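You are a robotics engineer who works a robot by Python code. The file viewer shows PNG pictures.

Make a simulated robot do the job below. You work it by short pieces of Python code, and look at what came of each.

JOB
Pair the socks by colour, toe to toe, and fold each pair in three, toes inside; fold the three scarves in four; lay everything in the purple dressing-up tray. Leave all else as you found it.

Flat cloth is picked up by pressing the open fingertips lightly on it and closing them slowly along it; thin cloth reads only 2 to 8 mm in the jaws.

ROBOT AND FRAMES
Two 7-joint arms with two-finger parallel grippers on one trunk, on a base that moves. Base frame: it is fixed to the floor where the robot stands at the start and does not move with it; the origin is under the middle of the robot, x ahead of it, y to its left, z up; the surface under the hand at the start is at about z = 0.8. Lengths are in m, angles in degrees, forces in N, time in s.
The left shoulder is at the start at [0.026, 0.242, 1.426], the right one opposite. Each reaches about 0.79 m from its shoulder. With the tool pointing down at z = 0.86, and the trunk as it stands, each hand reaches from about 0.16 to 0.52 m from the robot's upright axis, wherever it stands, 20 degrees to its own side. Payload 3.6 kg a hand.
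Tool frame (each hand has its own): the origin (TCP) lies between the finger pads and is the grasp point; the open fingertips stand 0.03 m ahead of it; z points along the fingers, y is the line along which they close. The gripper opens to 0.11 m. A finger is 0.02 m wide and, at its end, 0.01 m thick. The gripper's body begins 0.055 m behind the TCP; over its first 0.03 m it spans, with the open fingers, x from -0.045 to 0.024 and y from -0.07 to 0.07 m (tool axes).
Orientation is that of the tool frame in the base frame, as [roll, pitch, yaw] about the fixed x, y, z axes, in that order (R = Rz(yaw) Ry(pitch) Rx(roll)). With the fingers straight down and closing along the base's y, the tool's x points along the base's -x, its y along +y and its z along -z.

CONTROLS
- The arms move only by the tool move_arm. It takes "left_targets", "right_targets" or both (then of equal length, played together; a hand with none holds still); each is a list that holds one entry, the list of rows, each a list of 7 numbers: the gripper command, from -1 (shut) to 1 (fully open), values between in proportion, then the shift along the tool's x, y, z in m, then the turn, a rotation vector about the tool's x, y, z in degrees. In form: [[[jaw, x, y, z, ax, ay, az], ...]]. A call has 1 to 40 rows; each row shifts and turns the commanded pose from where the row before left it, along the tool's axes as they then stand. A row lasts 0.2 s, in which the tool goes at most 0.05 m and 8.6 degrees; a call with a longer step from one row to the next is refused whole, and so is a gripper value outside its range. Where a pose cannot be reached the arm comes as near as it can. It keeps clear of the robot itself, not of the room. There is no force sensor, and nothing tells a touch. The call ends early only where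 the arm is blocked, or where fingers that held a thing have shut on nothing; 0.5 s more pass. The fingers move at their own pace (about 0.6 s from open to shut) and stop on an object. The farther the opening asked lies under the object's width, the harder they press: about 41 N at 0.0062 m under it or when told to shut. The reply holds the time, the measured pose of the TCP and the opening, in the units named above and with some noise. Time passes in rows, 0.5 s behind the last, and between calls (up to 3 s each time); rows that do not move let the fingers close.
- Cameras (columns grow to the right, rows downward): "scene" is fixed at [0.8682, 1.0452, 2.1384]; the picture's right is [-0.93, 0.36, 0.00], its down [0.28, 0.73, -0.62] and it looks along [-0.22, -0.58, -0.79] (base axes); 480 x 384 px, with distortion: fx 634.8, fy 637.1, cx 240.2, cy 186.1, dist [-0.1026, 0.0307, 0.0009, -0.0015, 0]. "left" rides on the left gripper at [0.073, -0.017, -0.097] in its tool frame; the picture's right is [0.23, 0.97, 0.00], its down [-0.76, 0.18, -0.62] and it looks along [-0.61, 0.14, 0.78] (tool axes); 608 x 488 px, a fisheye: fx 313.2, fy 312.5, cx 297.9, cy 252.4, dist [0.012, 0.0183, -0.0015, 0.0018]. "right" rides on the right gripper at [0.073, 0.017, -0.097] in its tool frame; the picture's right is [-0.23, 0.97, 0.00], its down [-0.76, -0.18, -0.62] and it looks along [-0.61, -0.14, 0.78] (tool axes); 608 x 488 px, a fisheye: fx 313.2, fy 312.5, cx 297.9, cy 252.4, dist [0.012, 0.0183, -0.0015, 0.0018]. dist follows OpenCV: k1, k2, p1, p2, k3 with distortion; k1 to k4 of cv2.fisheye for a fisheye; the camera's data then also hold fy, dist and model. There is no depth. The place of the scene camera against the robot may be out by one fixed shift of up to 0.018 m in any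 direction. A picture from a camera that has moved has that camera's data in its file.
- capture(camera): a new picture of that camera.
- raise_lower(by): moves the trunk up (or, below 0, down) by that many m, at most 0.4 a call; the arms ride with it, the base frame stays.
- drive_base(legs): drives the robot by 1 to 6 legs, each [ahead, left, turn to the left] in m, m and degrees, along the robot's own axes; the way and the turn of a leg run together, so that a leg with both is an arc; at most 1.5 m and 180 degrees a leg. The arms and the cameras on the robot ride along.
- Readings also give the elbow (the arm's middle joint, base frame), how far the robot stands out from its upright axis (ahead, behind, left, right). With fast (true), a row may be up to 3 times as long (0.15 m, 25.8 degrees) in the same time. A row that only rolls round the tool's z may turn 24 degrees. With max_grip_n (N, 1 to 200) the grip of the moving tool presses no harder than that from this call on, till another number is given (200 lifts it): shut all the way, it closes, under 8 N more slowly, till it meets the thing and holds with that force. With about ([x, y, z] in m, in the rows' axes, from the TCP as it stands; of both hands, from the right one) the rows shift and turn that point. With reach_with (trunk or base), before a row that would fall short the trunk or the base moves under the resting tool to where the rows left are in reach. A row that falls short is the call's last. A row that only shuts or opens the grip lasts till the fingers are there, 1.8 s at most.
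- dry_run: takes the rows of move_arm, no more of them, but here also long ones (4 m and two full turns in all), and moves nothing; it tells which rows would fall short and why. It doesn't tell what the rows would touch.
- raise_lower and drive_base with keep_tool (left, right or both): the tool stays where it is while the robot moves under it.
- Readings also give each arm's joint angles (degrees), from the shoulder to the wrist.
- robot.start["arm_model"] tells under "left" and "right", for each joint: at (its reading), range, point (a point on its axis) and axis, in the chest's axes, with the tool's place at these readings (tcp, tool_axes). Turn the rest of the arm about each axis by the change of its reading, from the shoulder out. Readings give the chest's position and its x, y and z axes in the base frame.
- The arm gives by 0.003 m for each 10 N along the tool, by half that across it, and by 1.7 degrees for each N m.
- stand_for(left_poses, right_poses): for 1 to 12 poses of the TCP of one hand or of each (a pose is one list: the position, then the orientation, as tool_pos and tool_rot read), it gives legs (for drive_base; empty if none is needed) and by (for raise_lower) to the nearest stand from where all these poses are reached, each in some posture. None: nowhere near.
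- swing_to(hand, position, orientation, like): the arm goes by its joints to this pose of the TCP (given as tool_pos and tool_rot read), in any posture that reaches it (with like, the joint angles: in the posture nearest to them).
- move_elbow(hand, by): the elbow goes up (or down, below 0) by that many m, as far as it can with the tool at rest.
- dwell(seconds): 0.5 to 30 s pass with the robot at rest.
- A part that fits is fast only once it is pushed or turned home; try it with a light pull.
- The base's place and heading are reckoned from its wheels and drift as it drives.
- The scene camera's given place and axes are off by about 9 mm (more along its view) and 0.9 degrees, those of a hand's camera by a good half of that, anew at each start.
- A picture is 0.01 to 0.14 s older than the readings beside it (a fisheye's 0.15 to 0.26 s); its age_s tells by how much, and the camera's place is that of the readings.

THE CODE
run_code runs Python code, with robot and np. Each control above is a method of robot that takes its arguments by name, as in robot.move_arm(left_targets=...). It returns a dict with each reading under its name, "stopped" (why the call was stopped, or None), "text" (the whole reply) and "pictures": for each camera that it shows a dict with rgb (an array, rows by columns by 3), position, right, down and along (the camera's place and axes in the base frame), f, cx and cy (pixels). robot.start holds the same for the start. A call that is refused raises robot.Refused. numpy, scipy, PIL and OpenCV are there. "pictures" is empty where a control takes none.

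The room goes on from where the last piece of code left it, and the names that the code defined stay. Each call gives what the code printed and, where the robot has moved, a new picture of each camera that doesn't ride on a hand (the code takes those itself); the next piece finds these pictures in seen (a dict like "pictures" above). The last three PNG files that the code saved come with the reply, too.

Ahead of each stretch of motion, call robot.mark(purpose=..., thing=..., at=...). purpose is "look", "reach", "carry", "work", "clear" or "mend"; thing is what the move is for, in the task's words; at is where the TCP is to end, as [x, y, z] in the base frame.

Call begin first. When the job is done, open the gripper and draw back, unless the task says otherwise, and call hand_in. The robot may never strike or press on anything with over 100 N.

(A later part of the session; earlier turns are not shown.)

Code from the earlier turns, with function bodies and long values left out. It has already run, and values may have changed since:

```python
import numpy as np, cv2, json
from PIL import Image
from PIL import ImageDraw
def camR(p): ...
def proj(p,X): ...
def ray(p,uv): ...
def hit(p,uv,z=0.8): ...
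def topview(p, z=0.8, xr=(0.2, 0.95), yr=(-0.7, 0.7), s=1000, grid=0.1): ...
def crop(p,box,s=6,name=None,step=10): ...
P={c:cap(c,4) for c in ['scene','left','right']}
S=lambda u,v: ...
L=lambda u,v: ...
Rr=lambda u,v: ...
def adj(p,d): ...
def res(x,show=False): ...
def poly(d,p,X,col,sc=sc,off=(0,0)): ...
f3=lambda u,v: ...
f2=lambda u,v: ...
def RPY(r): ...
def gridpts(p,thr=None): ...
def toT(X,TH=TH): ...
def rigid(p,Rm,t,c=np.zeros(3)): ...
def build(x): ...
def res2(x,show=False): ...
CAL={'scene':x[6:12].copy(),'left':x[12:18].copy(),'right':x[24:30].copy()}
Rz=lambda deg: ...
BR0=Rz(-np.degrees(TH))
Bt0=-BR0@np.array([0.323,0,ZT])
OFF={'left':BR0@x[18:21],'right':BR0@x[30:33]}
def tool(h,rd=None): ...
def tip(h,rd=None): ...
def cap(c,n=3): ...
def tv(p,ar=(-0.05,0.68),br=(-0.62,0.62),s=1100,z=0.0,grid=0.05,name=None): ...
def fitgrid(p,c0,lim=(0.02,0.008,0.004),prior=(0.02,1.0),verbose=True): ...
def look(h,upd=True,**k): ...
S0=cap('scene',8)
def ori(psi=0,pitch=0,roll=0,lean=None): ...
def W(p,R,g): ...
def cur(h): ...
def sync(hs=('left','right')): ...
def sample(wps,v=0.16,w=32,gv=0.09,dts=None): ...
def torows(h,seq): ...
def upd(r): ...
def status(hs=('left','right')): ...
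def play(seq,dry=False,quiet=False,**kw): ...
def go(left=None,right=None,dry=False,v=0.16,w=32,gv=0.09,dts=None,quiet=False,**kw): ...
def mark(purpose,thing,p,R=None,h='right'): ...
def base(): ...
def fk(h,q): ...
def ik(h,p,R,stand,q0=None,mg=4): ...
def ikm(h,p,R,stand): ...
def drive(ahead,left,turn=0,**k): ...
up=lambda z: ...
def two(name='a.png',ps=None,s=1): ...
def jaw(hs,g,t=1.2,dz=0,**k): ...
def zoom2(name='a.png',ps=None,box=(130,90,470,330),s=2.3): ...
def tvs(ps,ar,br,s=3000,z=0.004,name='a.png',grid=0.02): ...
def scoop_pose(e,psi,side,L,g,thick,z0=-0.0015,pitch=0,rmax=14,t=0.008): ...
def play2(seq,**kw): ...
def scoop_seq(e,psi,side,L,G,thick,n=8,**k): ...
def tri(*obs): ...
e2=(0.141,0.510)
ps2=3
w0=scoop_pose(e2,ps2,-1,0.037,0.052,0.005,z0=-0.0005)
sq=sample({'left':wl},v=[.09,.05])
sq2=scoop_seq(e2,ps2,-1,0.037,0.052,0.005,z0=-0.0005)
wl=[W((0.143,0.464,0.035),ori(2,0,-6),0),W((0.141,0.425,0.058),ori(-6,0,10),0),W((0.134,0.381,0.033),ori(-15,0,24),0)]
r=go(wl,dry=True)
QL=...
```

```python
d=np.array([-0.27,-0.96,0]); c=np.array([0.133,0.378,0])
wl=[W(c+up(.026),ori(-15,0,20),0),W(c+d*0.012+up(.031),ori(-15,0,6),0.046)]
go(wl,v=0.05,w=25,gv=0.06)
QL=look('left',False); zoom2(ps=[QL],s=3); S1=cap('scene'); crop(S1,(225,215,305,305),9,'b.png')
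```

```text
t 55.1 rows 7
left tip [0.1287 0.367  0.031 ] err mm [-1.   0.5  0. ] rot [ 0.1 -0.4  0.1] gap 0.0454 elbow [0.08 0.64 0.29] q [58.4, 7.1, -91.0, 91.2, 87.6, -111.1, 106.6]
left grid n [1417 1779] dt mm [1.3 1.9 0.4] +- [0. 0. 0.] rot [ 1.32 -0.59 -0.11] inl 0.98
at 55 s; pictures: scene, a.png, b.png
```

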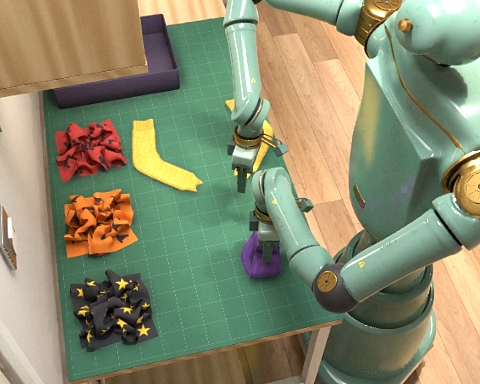

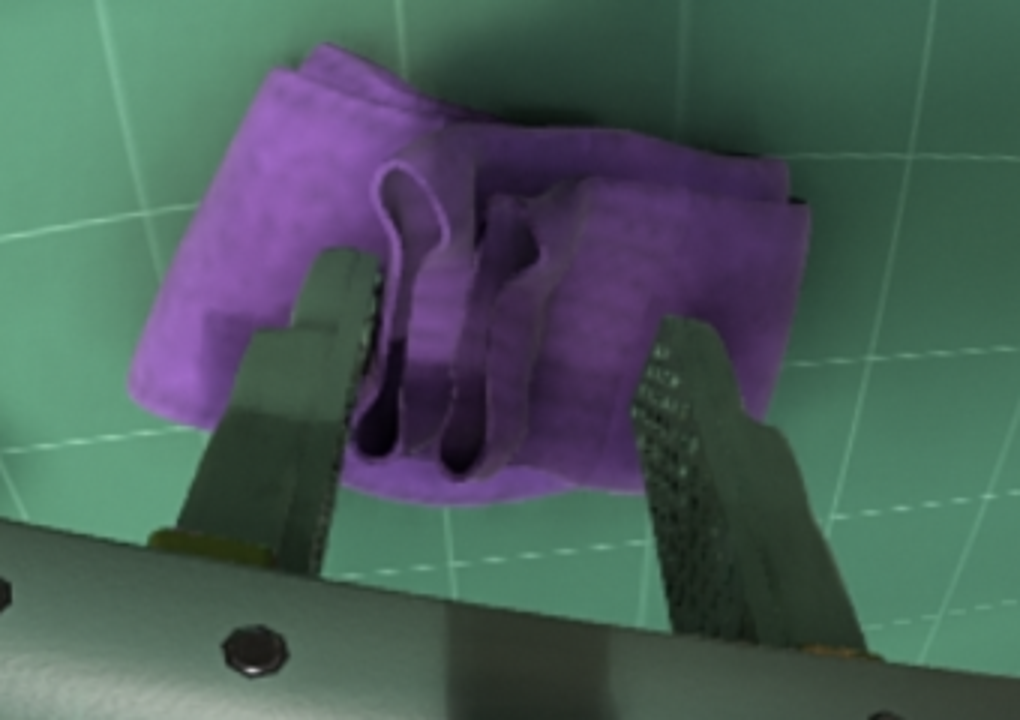

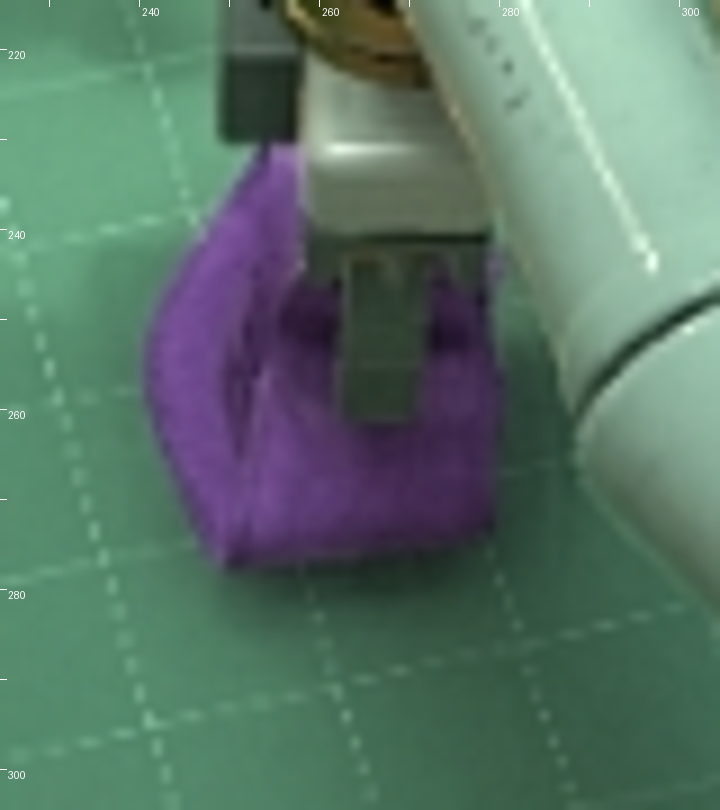

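```python
pl_,Rl_=tool('left'); pr_,Rr2=tool('right'); QLraw=cap('left',1); QRraw=cap('right',1)
REF={'left':(QLraw,pl_,Rl_),'right':(QRraw,pr_,Rr2)}
def virt(h,p,R):
    q,p0,R0_=REF[h]; return rigid(q,R@R0_.T,np.array(p)-0.03*R[:,2]-p0,p0)
def cabpts(zb):
    X=hit(S0,[(147.5,71.5),(0,96.5)],zb); f=X[0]; dd=(X[1]-X[0]); w=f+dd*(0.635-f[0])/dd[0]; return f,w
for zb in(.35,.4,.45,.5,.55,.6,.7): print(zb,*[a.round(3) for a in cabpts(zb)])
ims=[]
for p,R in[((0.15,0.55,0.16),ori(0,40)),((0.15,0.55,0.16),ori(0,50,-15)),((0.15,0.55,0.2),ori(-10,55))]:
    q=virt('left',p,R); im=Image.fromarray(QLraw['rgb']); d_=ImageDraw.Draw(im)
    for zb,col in((.4,'red'),(.5,'yellow'),(.6,'cyan'),(.7,'white')):
        f,w=cabpts(zb); poly(d_,q,np.r_[np.linspace(w-[0,.8,0],w,20),np.linspace(w,f,10),np.linspace(f,f-[0,.8,0],20)],col,1)
    ims.append(np.array(im))
Image.fromarray(np.hstack(ims)).save('a.png')
```

```text
0.35 [0.331 0.041 0.35 ] [0.635 0.041 0.35 ]
0.4 [0.335 0.096 0.4  ] [0.635 0.096 0.4  ]
0.45 [0.339 0.152 0.45 ] [0.635 0.152 0.45 ]
0.5 [0.342 0.207 0.5  ] [0.635 0.207 0.5  ]
0.55 [0.346 0.263 0.55 ] [0.635 0.263 0.55 ]
0.6 [0.35  0.318 0.6  ] [0.635 0.318 0.6  ]
0.7 [0.357 0.429 0.7  ] [0.635 0.43  0.7  ]
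at 55 s; pictures: a.png
```

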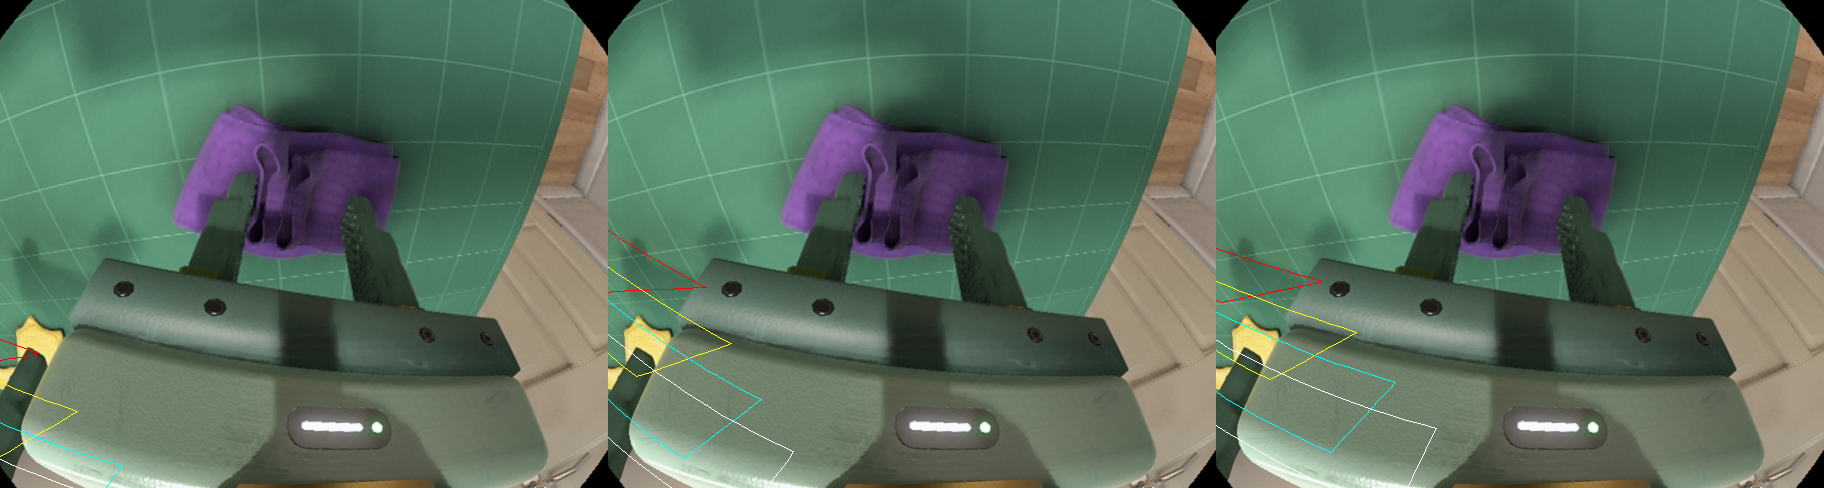

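```python
OFF['left']+=[0.001,0.0015,0.0004]; sync(['left','right']); OFF['right']+=[0.0003,-0.0027,0]
wl=[W((0.126,0.355,0.0245),ori(-15,0,1),.046),W((0.117,0.323,0.0225),ori(-15,0,-5),.046),W((0.119,0.328,0.065),ori(-13,3,-7),.046),W((0.18,0.50,0.135),ori(-5,28,-12),.046),W((0.24,0.59,0.17),ori(0,50,-15),.046)]
wr=[W((0.14,0.175,0.09),ori(-37,0,7),.065),W((0.14,0.145,0.09),ori(-48,0,5),.075),W((0.14,0.135,0.09),ori(-60,0,3),.085),W((0.14,0.24,0.09),ori(-85,0,0),.10),W((0.138,0.372,0.07),ori(-105,0,0),.11)]
mark('work','smooth the cuffs of the purple pair',wl[1][0],wl[1][1],'left')
r=go(wl,wr,dry=True)
if 'every row' in r['text']:
    go(wl,wr,v=[.06,.06,.1,.2,.17])
    QR=look('right'); QL=cap('left'); two(s=1.3); S1=cap('scene'); crop(S1,(225,215,305,305),9,'b.png')
```

```text
17 rows: every row is in reach
t 59.3 rows 18
left tip [0.2411 0.5893 0.1701] err mm [ 1.1 -0.7  0.1] rot [-0.   0.4  0.3] gap 0.0454 elbow [-0.07  0.9   0.36] q [43.3, 64.5, -69.2, 130.1, 29.0, -59.4, 90.4]
right tip [0.1387 0.3724 0.0699] err mm [ 0.7  0.4 -0.1] rot [ 0.1 -0.2  0.2] gap 0.11 elbow [0.12 0.1  0.38] q [78.8, 12.7, -107.6, 99.8, -134.6, 86.6, -7.2]
right grid n [2056 1894] dt mm [ 0.6 -0.3 -0.9] +- [0. 0. 0.] rot [ 0.31 -0.21  0.2 ] inl 0.98
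at 59 s; pictures: scene, a.png, b.png
```

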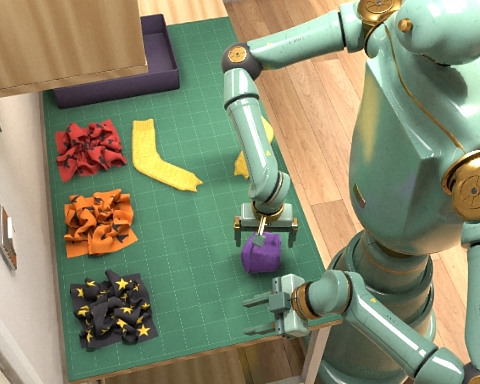

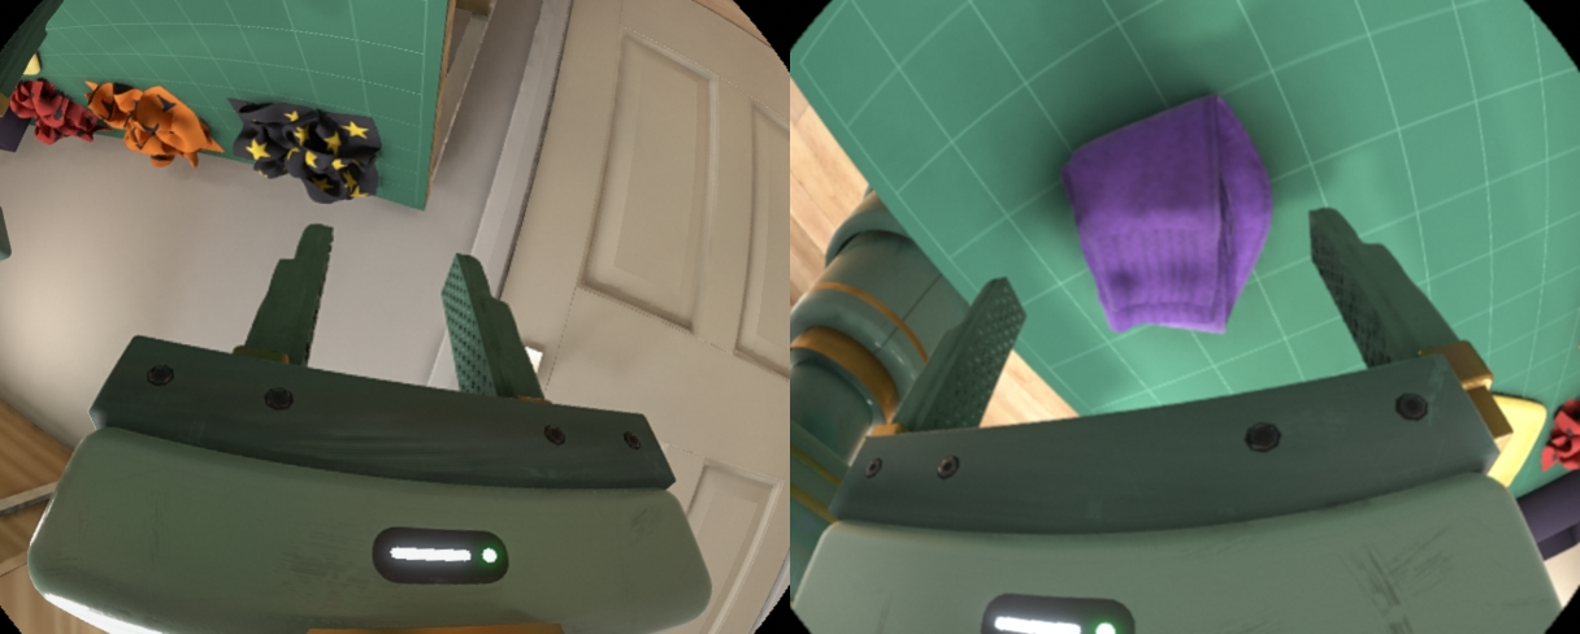

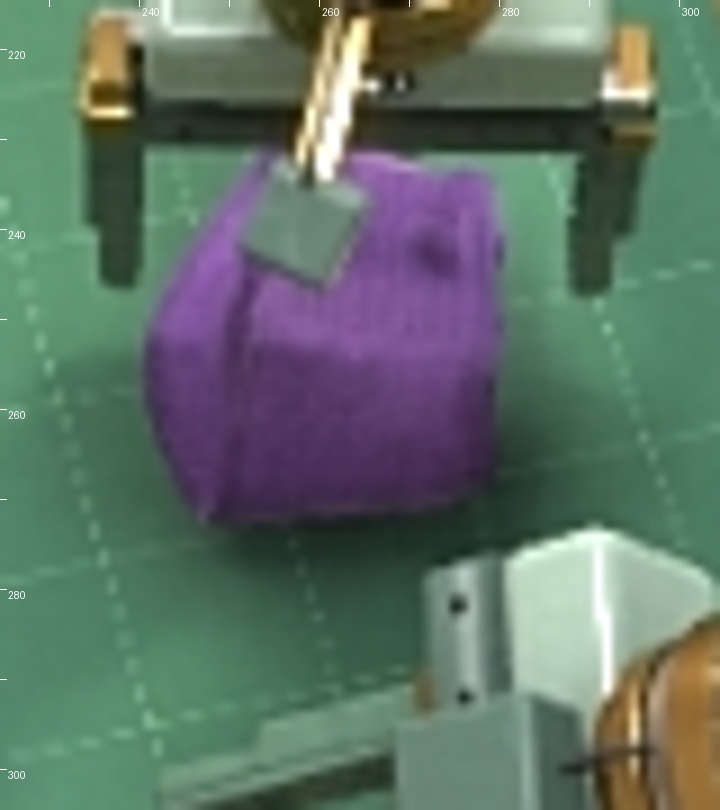

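```python
QL=look('left',False)
im=crop(QL,(0,260,130,440),6); d_=ImageDraw.Draw(im)
for zb,col in((.4,'red'),(.45,'green'),(.5,'yellow'),(.55,'blue'),(.6,'cyan')):
    f,w=cabpts(zb); poly(d_,QL,np.r_[np.linspace(w-[0,.8,0],w,20),np.linspace(w,f,10),np.linspace(f,f-[0,.8,0],20)],col,6,np.array([0,260]))
im.save('b.png')
tvs([QR,S1],(0.06,0.22),(0.27,0.46),4000,0.015)
```

```text
left grid n [707 740] dt mm [-1.8 -0.1 -4.1] +- [0.4 0.2 0.3] rot [-0.02 -0.24  0.28] inl 0.96
at 59 s; pictures: b.png, a.png
```

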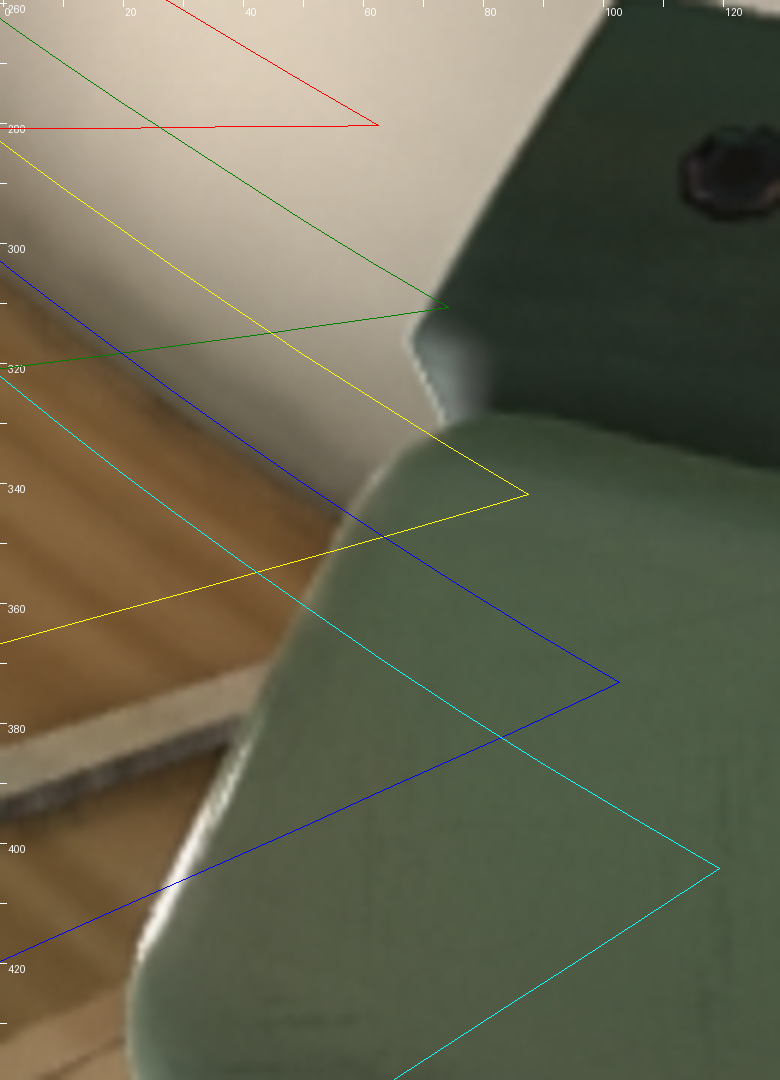

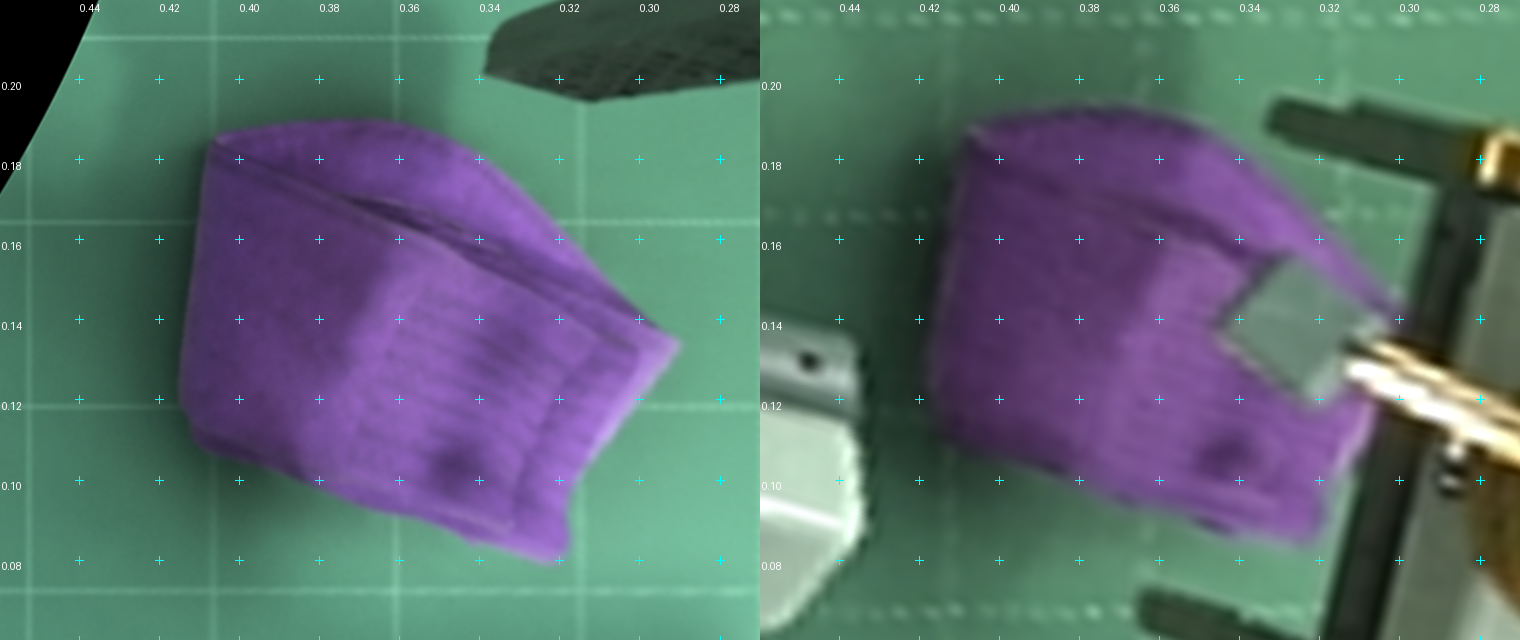

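```python
sync(['right']); Rg=ori(-109,0,0); pg=np.array([0.143,0.366,0.001])
mark('reach','folded purple pair',pg,Rg)
go(None,[W(pg+up(.035),Rg,.11),W(pg,Rg,.11)],v=[.1,.06])
play2({'right':[W(pg+up(.0001*i),Rg,g) for i,g in enumerate(np.linspace(.11,.04,8)[1:])]})
QR=cap('right'); zoom2(ps=[QR],box=(130,70,470,330),s=3); S1=cap('scene'); crop(S1,(225,215,305,305),9,'b.png')
```

```text
t 61.0 rows 7
right tip [0.1432 0.3658 0.0016] err mm [ 0.2 -0.2  0.6] rot [-0.1  0.1  0.1] gap 0.11 elbow [0.11 0.11 0.34] q [70.8, 11.7, -109.7, 90.7, -138.4, 79.9, -5.0]
t 69.9
right tip [0.1432 0.3656 0.0016] err mm [ 0.2 -0.4 -0. ] rot [ 0.   0.2 -0.1] gap 0.0409 elbow [0.11 0.11 0.34] q [70.8, 11.8, -109.7, 90.8, -138.3, 79.8, -5.1]
at 70 s; pictures: scene, a.png, b.png
```

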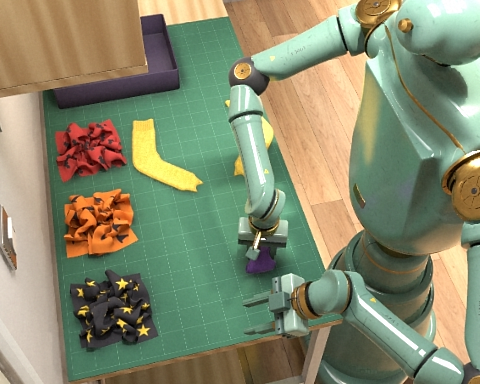

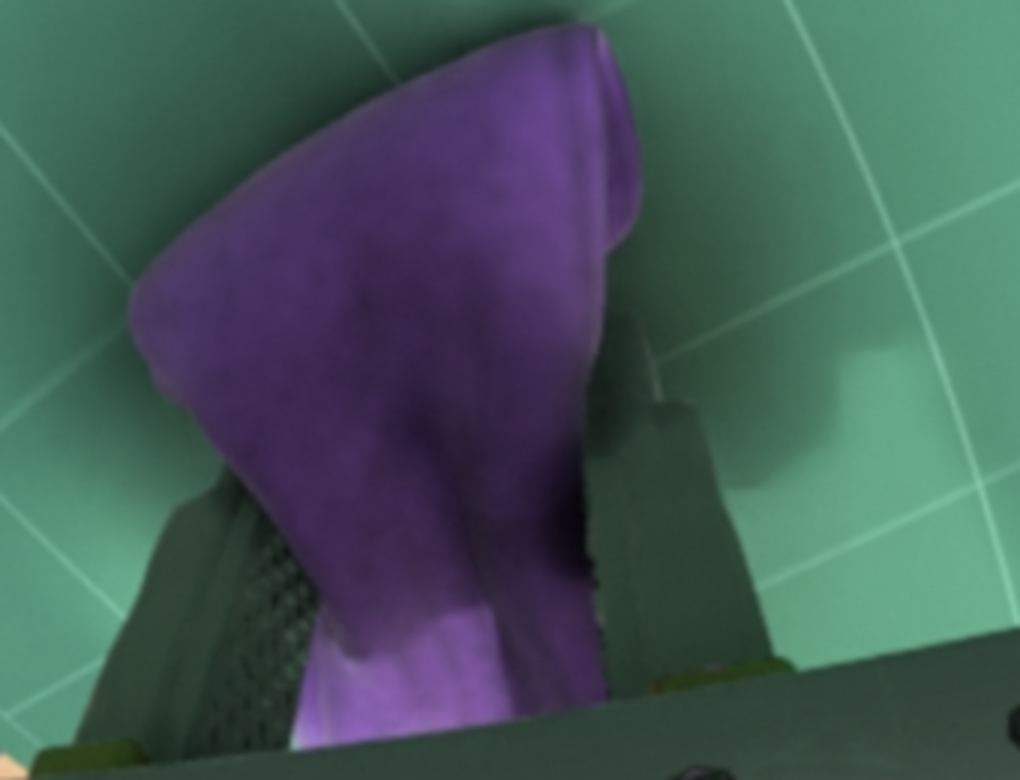

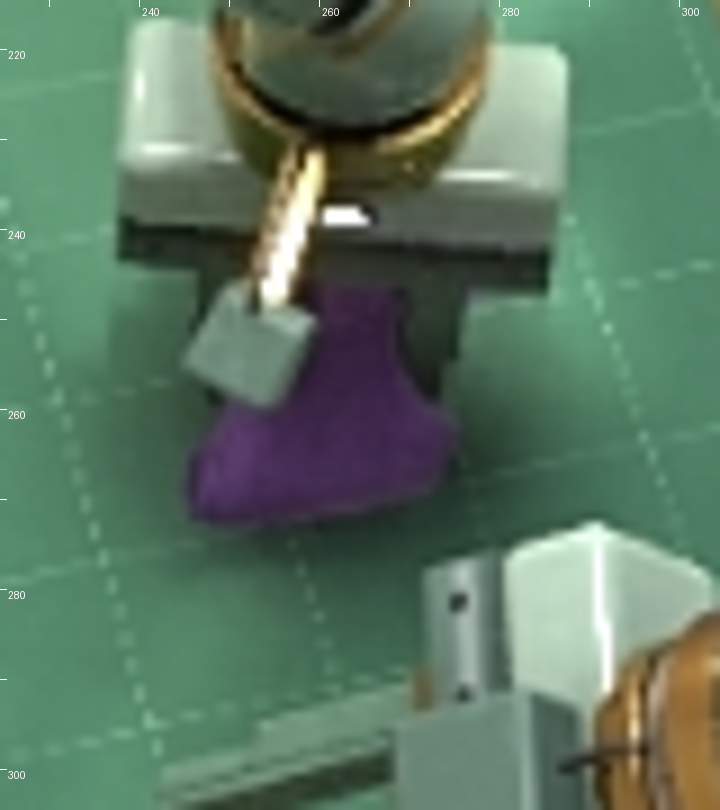

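```python
mark('carry','folded purple pair to the tray',(0.16,0.30,0.05),Rg)
go(None,[W(pg+up(.002),Rg,.028),W(pg+[0.003,-0.01,.05],Rg,.028)],dts=[0.6,0.9])
QR=cap('right'); QL=cap('left'); two(s=1.3); S1=cap('scene'); crop(S1,(225,195,305,305),9,'b.png')
```

```text
t 71.9 rows 8
right tip [0.1465 0.3558 0.0513] err mm [ 0.5 -0.2  0.3] rot [0.1 0.2 0. ] gap 0.0274 elbow [0.12 0.09 0.37] q [76.9, 15.3, -108.1, 98.8, -135.8, 84.1, -5.1]
at 72 s; pictures: scene, a.png, b.png
```

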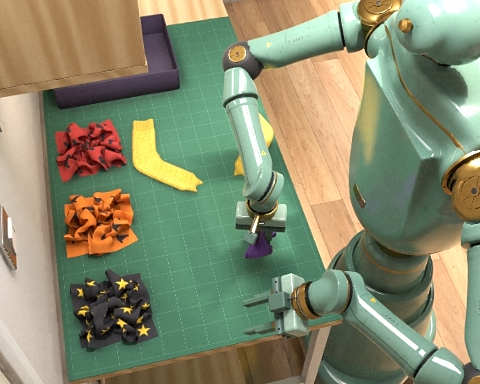

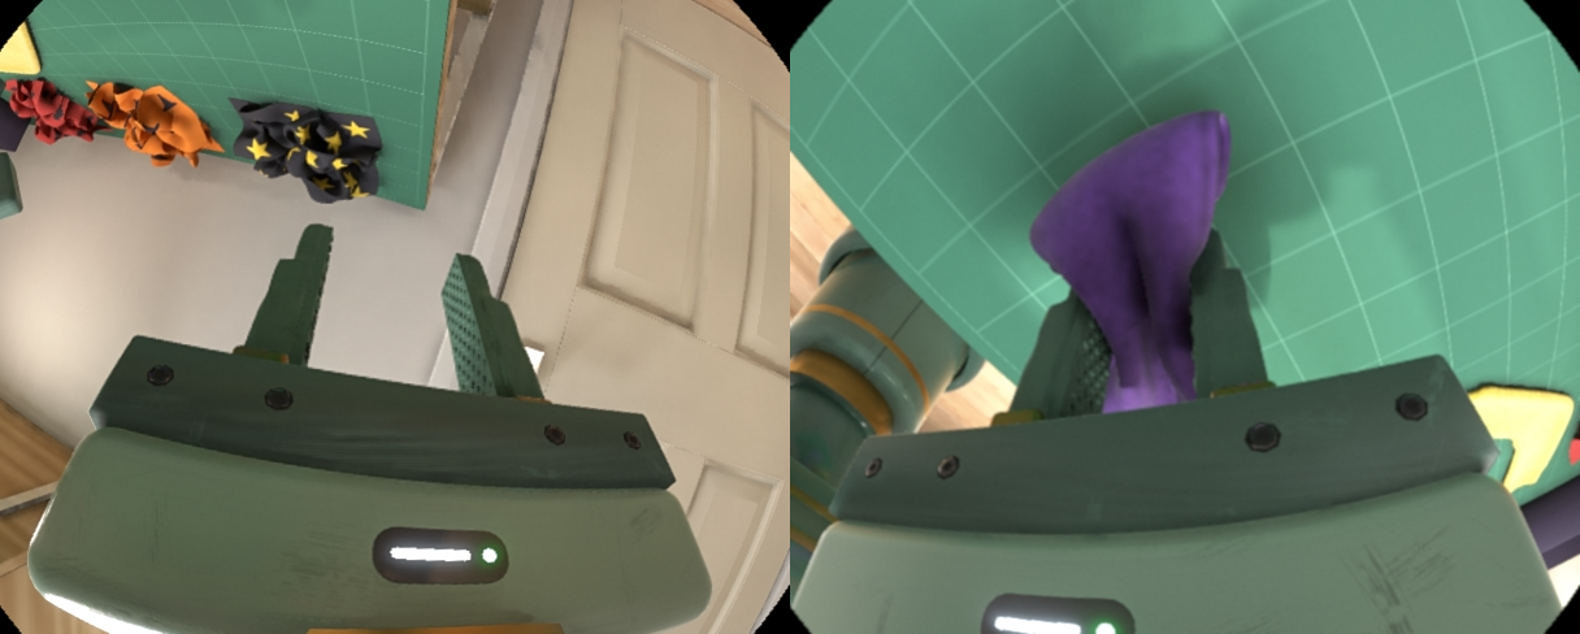

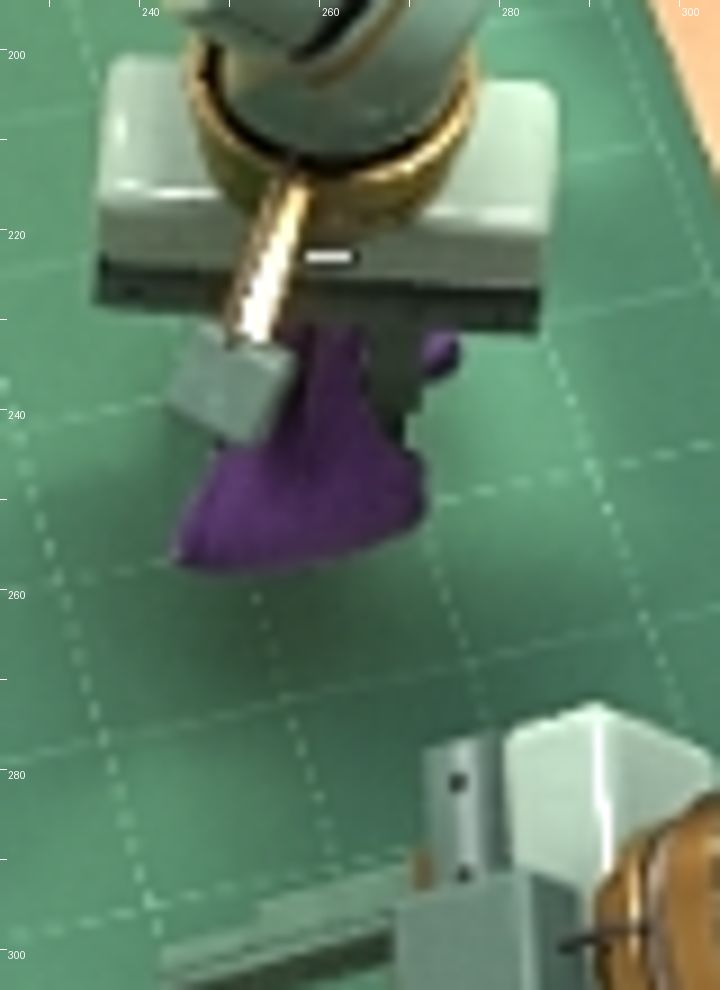

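```python
sync(['left'])
mark('carry','folded purple pair to the tray',(0.295,-0.455,0.01),Rg)
wr=[W((0.16,0.33,0.10),ori(-105),.022),W((0.22,0.22,0.135),ori(-98),.022)]
wl=[W((0.235,0.58,0.16),ori(10,35,-9),.04),W((0.22,0.54,0.13),ori(25,10,0),.036)]
r=go(wl,wr,dry=True)
go(wl,wr,v=[.1,.14])
r=drive(0.0,-0.385,0)
QL=look('left'); QR=look('right'); two(s=1.3); status()
```

```text
11 rows: every row is in reach
t 74.6 rows 11
left tip [0.2204 0.5398 0.1307] err mm [ 0.4 -0.2  0.7] rot [ 0.1 -0.4 -0.1] gap 0.0365 elbow [0.05 0.79 0.33] q [60.6, 35.8, -72.3, 109.6, 92.6, -117.9, 131.5]
right tip [0.2196 0.2196 0.1357] err mm [-0.4 -0.4  0.7] rot [-0.   0.3  0.1] gap 0.0219 elbow [ 0.09 -0.02  0.45] q [91.2, 36.9, -108.2, 103.8, -122.0, 84.0, -37.0]
stopped None base (array([-0.21583034, -0.00382554]), np.float64(0.5927208846537191)) t 88.4
left grid n [2770 2842] dt mm [-0.6  3.6 -1.2] +- [0.1 0.  0. ] rot [ 0.45 -0.16  0.08] inl 0.96
right grid n [1491 1274] dt mm [1.5 4.  0.6] +- [0.1 0.1 0.1] rot [ 0.26 -0.22  0.34] inl 0.97
left tip [0.2224 0.1594 0.129 ] err mm [0. 0. 0.] rot [0. 0. 0.] gap 0.0365 elbow [0.05 0.4  0.33] q [60.5, 35.8, -72.2, 109.4, 92.8, -117.6, 131.1]
right tip [ 0.2254 -0.1603  0.1352] err mm [0. 0. 0.] rot [0. 0. 0.] gap 0.0219 elbow [ 0.1  -0.4   0.45] q [91.2, 36.9, -108.2, 103.8, -122.0, 84.0, -37.0]
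at 88 s; pictures: scene, a.png
```

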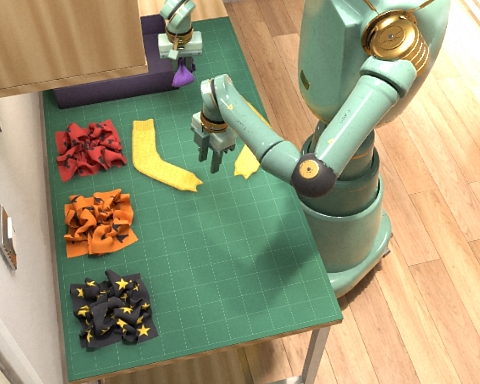

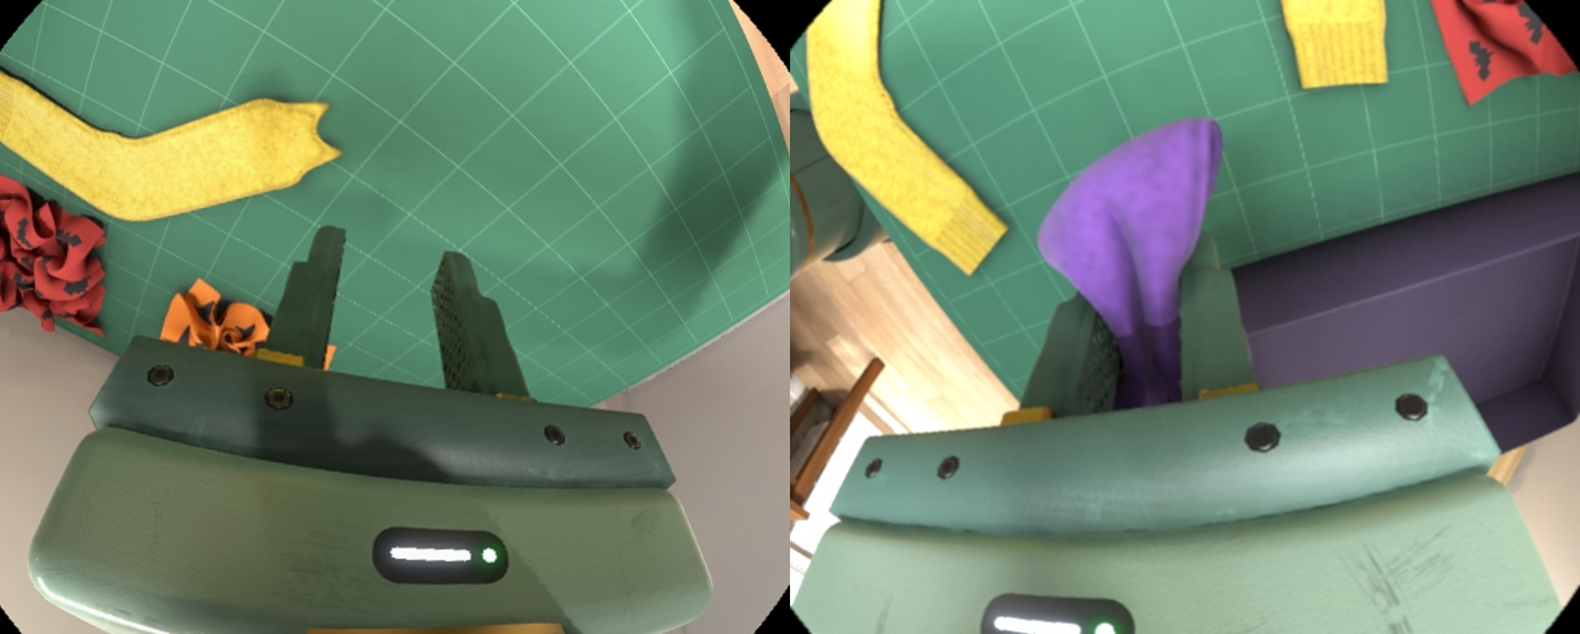

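```python
def sideview(p,b=-0.556,ar=(-0.3,0.7),zr=(-0.1,0.7),s=600):
    A,Z=np.meshgrid(np.arange(ar[0],ar[1],1/s),np.arange(zr[1],zr[0],-1/s))
    uv=proj(p,np.stack([A,np.full_like(A,b),Z],-1)).astype(np.float32)
    im=Image.fromarray(cv2.remap(p['rgb'],uv[...,0],uv[...,1],cv2.INTER_CUBIC)); d=ImageDraw.Draw(im)
    for a in np.arange(ar[0],ar[1],.1):
        for z in np.arange(zr[0],zr[1],.1): d.text(((a-ar[0])*s-2,(zr[1]-z)*s-5),'+',fill='cyan')
        d.text(((a-ar[0])*s,0),f'{a:.1f}')
    return np.array(im)
R00=rigid(adj(P['right'],CAL['right']),BR0,Bt0)
Image.fromarray(np.vstack([np.hstack([sideview(R00),sideview(S0)]),np.hstack([sideview(QR),sideview(QL)])])).save('a.png')
```

```text
at 88 s; pictures: a.png
```

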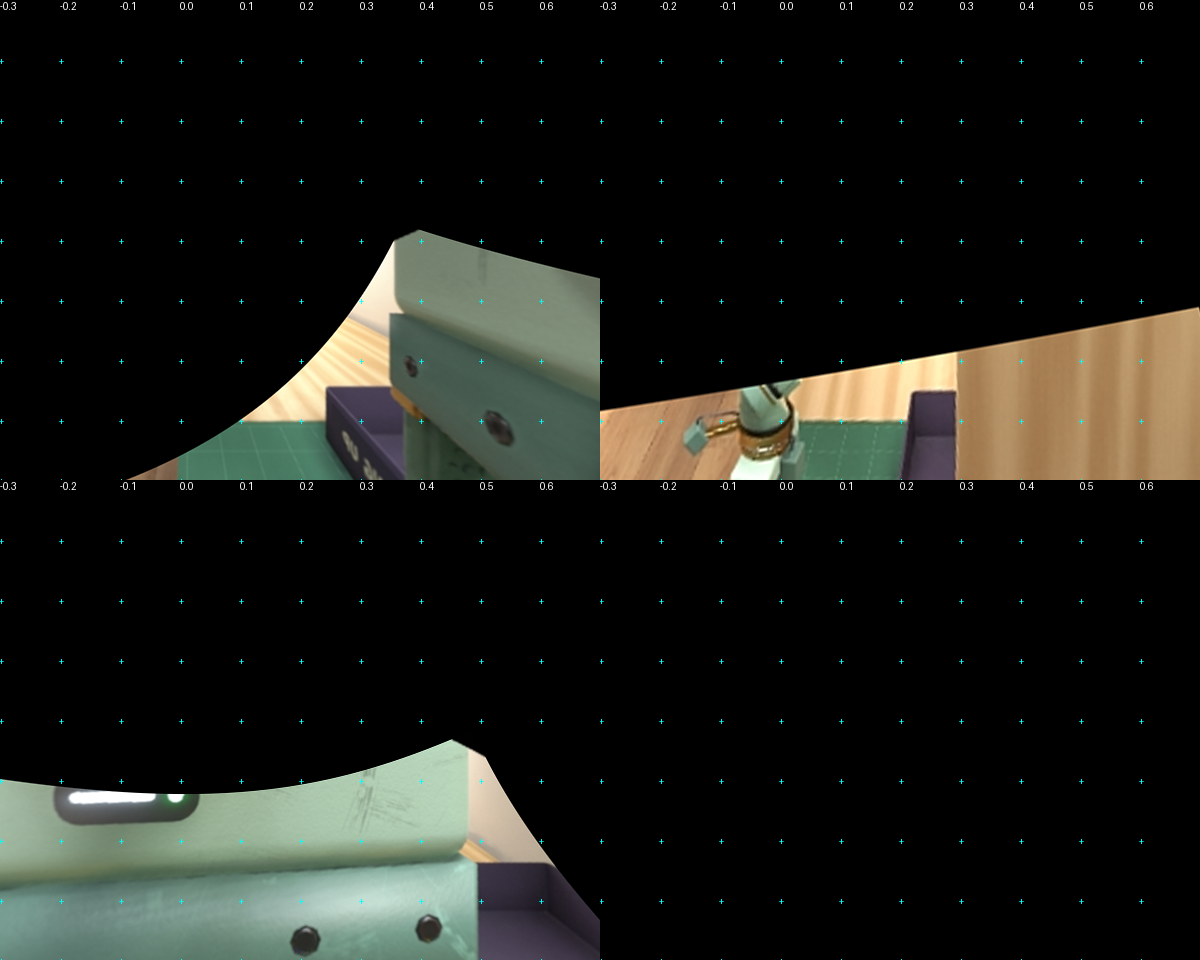

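```python
tvs([R00,QR],(-0.2,0.9),(-1.3,0.0),600,0.0,grid=0.1)
```

```text
at 88 s; pictures: a.png
```

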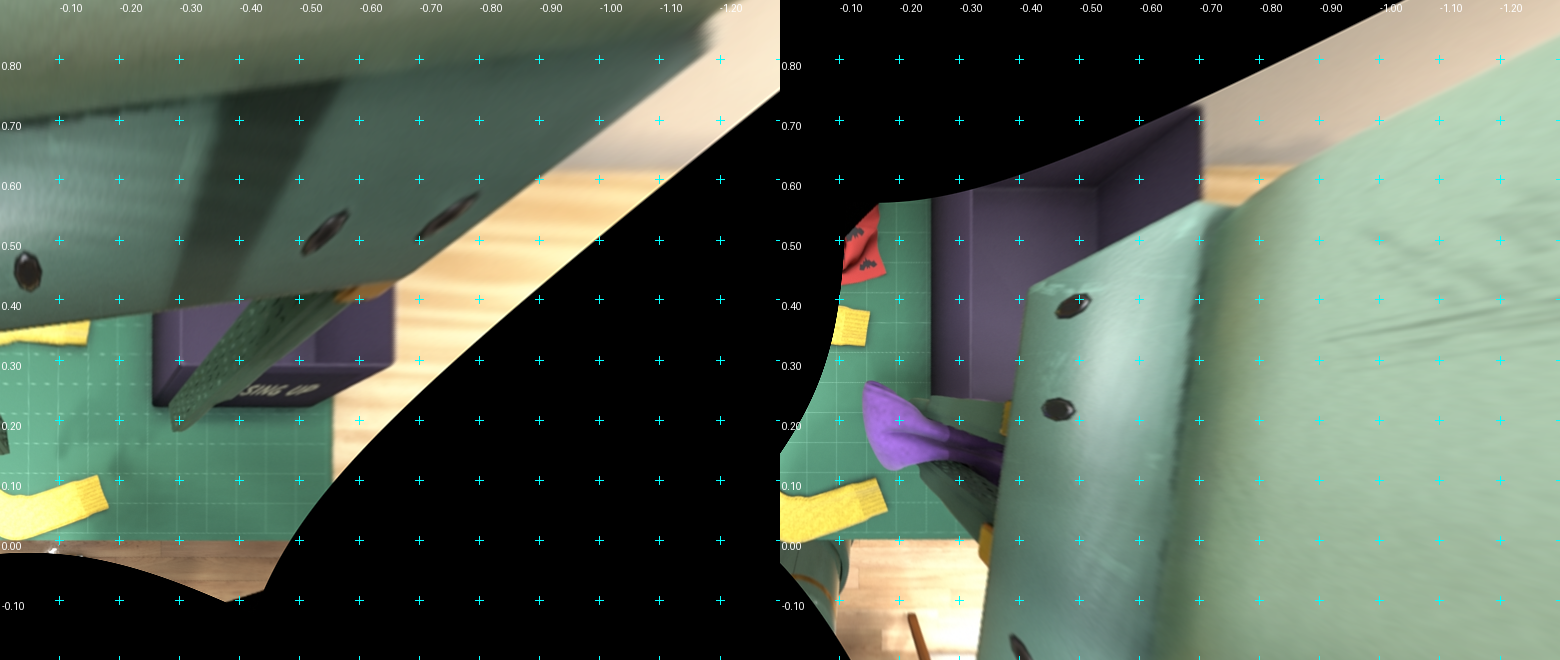

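```python
Rp=ori(-92,0); pp=np.array([0.298,-0.445,0.007])
mark('carry','folded purple pair into the tray',pp,Rp)
wr=[W((0.275,-0.33,0.135),ori(-95),.022),W((0.297,-0.435,0.09),Rp,.022),W(pp+[0,0.002,.025],Rp,.022),W(pp,Rp,.022)]
r=go(None,wr,dry=True)
if 'every row' in r['text']:
    go(None,wr,v=[.18,.16,.1,.05])
    QR=cap('right'); two(ps=[QR],s=1.8)
```

```text
14 rows: every row is in reach
t 91.7 rows 16
right tip [ 0.2984 -0.4446  0.0092] err mm [0.4 0.4 2.2] rot [-0.2 -0.   0.3] gap 0.0219 elbow [ 0.05 -0.45  0.38] q [73.8, 46.3, -106.7, 53.0, -100.1, 65.6, -98.5]
at 92 s; pictures: scene, a.png
```

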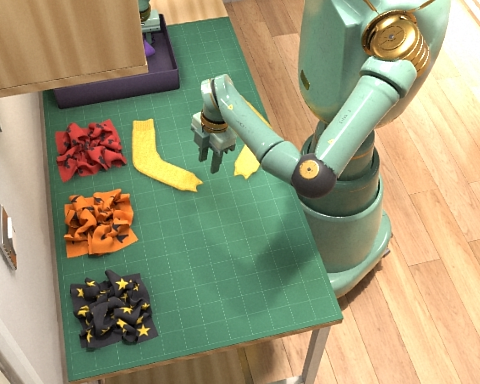

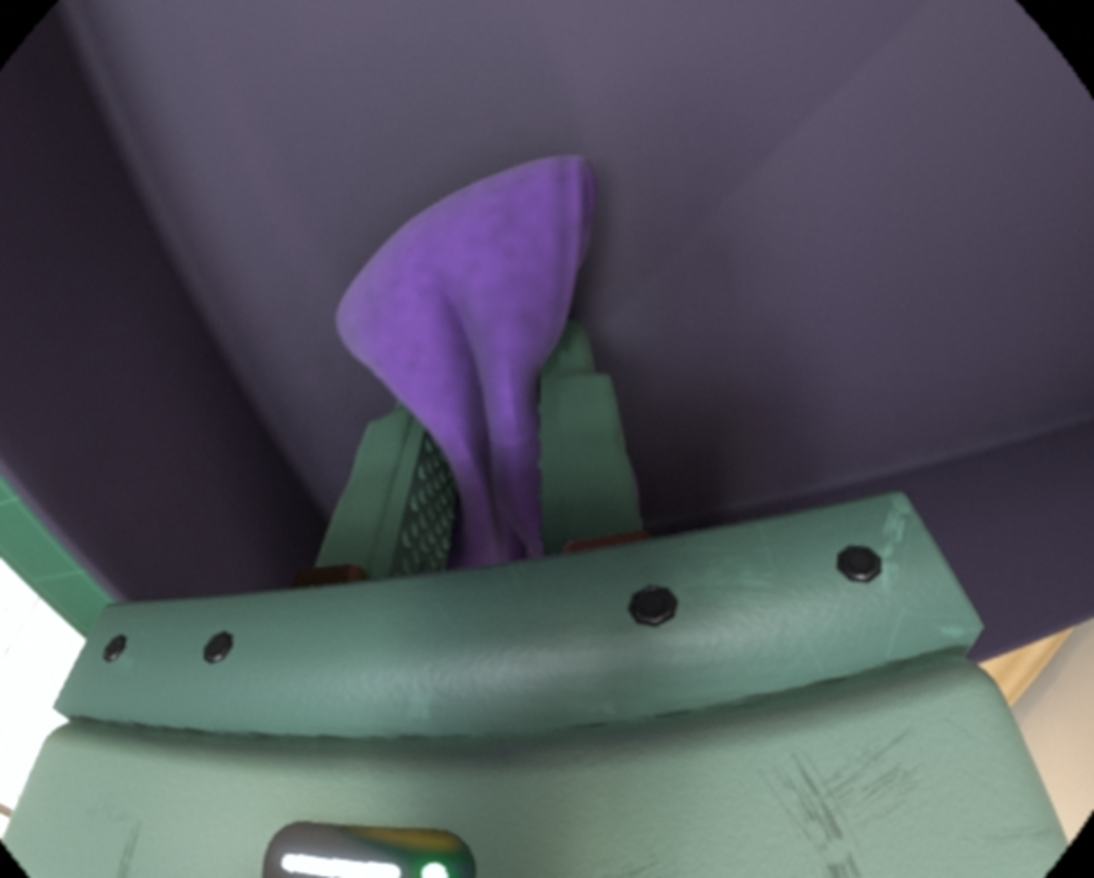

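```python
mark('clear','folded purple pair',pp+up(.1),Rp)
wr=[W(pp+up(.005),Rp,.05),W(pp+up(.009),Rp,.088),W(pp+[0,0,.10],Rp,.088)]
go(None,wr,dts=[.7,.6,1.0])
QR=cap('right'); two(ps=[QR],s=1.8)
```

```text
t 99.4 rows 12
right tip [ 0.2979 -0.4444  0.1077] err mm [-0.1  0.6  0.7] rot [-0.1  0.1 -0.2] gap 0.0878 elbow [ 0.03 -0.48  0.44] q [87.8, 55.3, -109.2, 69.3, -106.3, 77.1, -96.0]
at 99 s; pictures: scene, a.png
```

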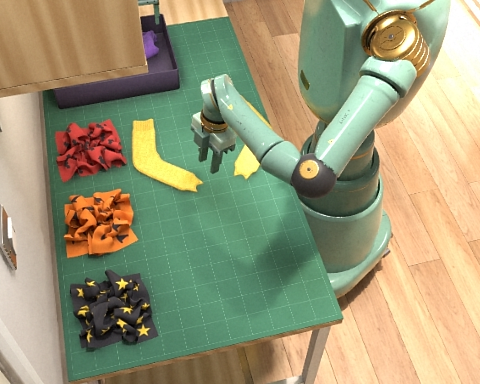

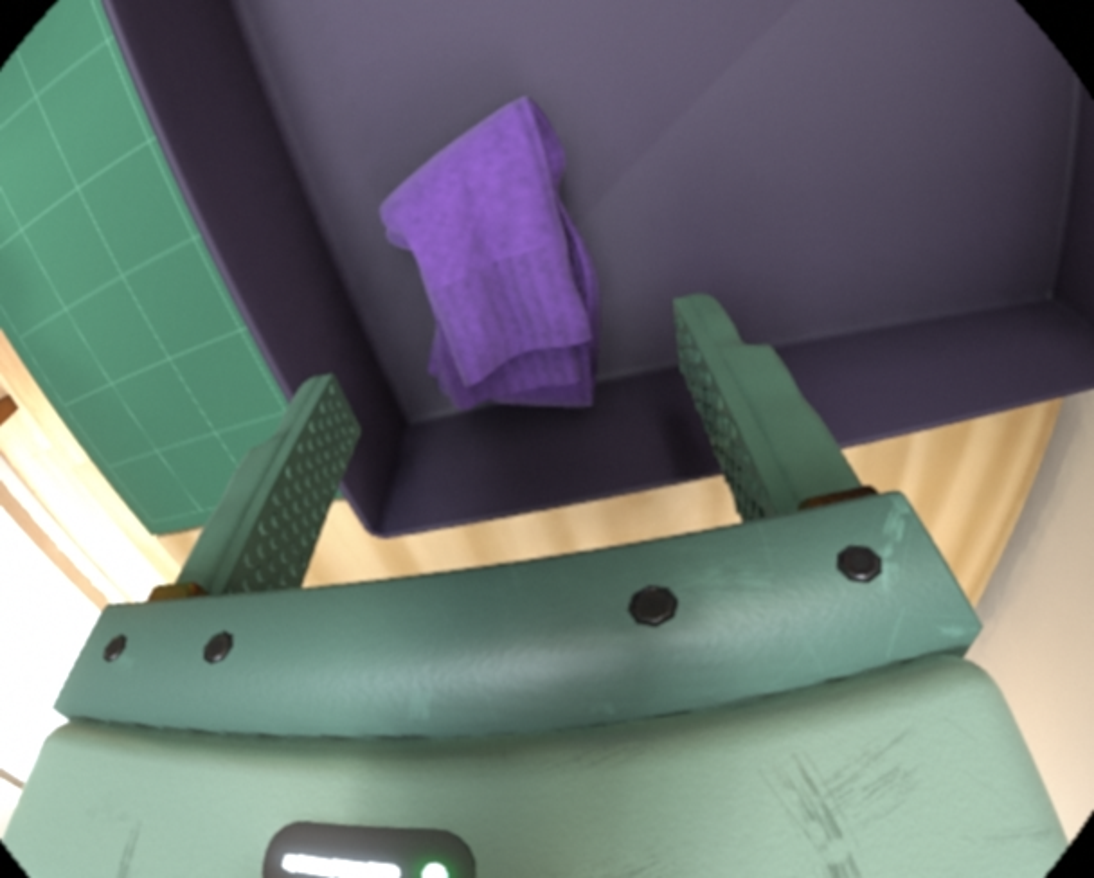

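```python
S1=cap('scene',8); QR=cap('right',4)
crop(S1,(130,10,185,75),14,'a.png',5); crop(QR,(190,40,360,250),5,'b.png')
```

```text
at 99 s; pictures: a.png, b.png
```

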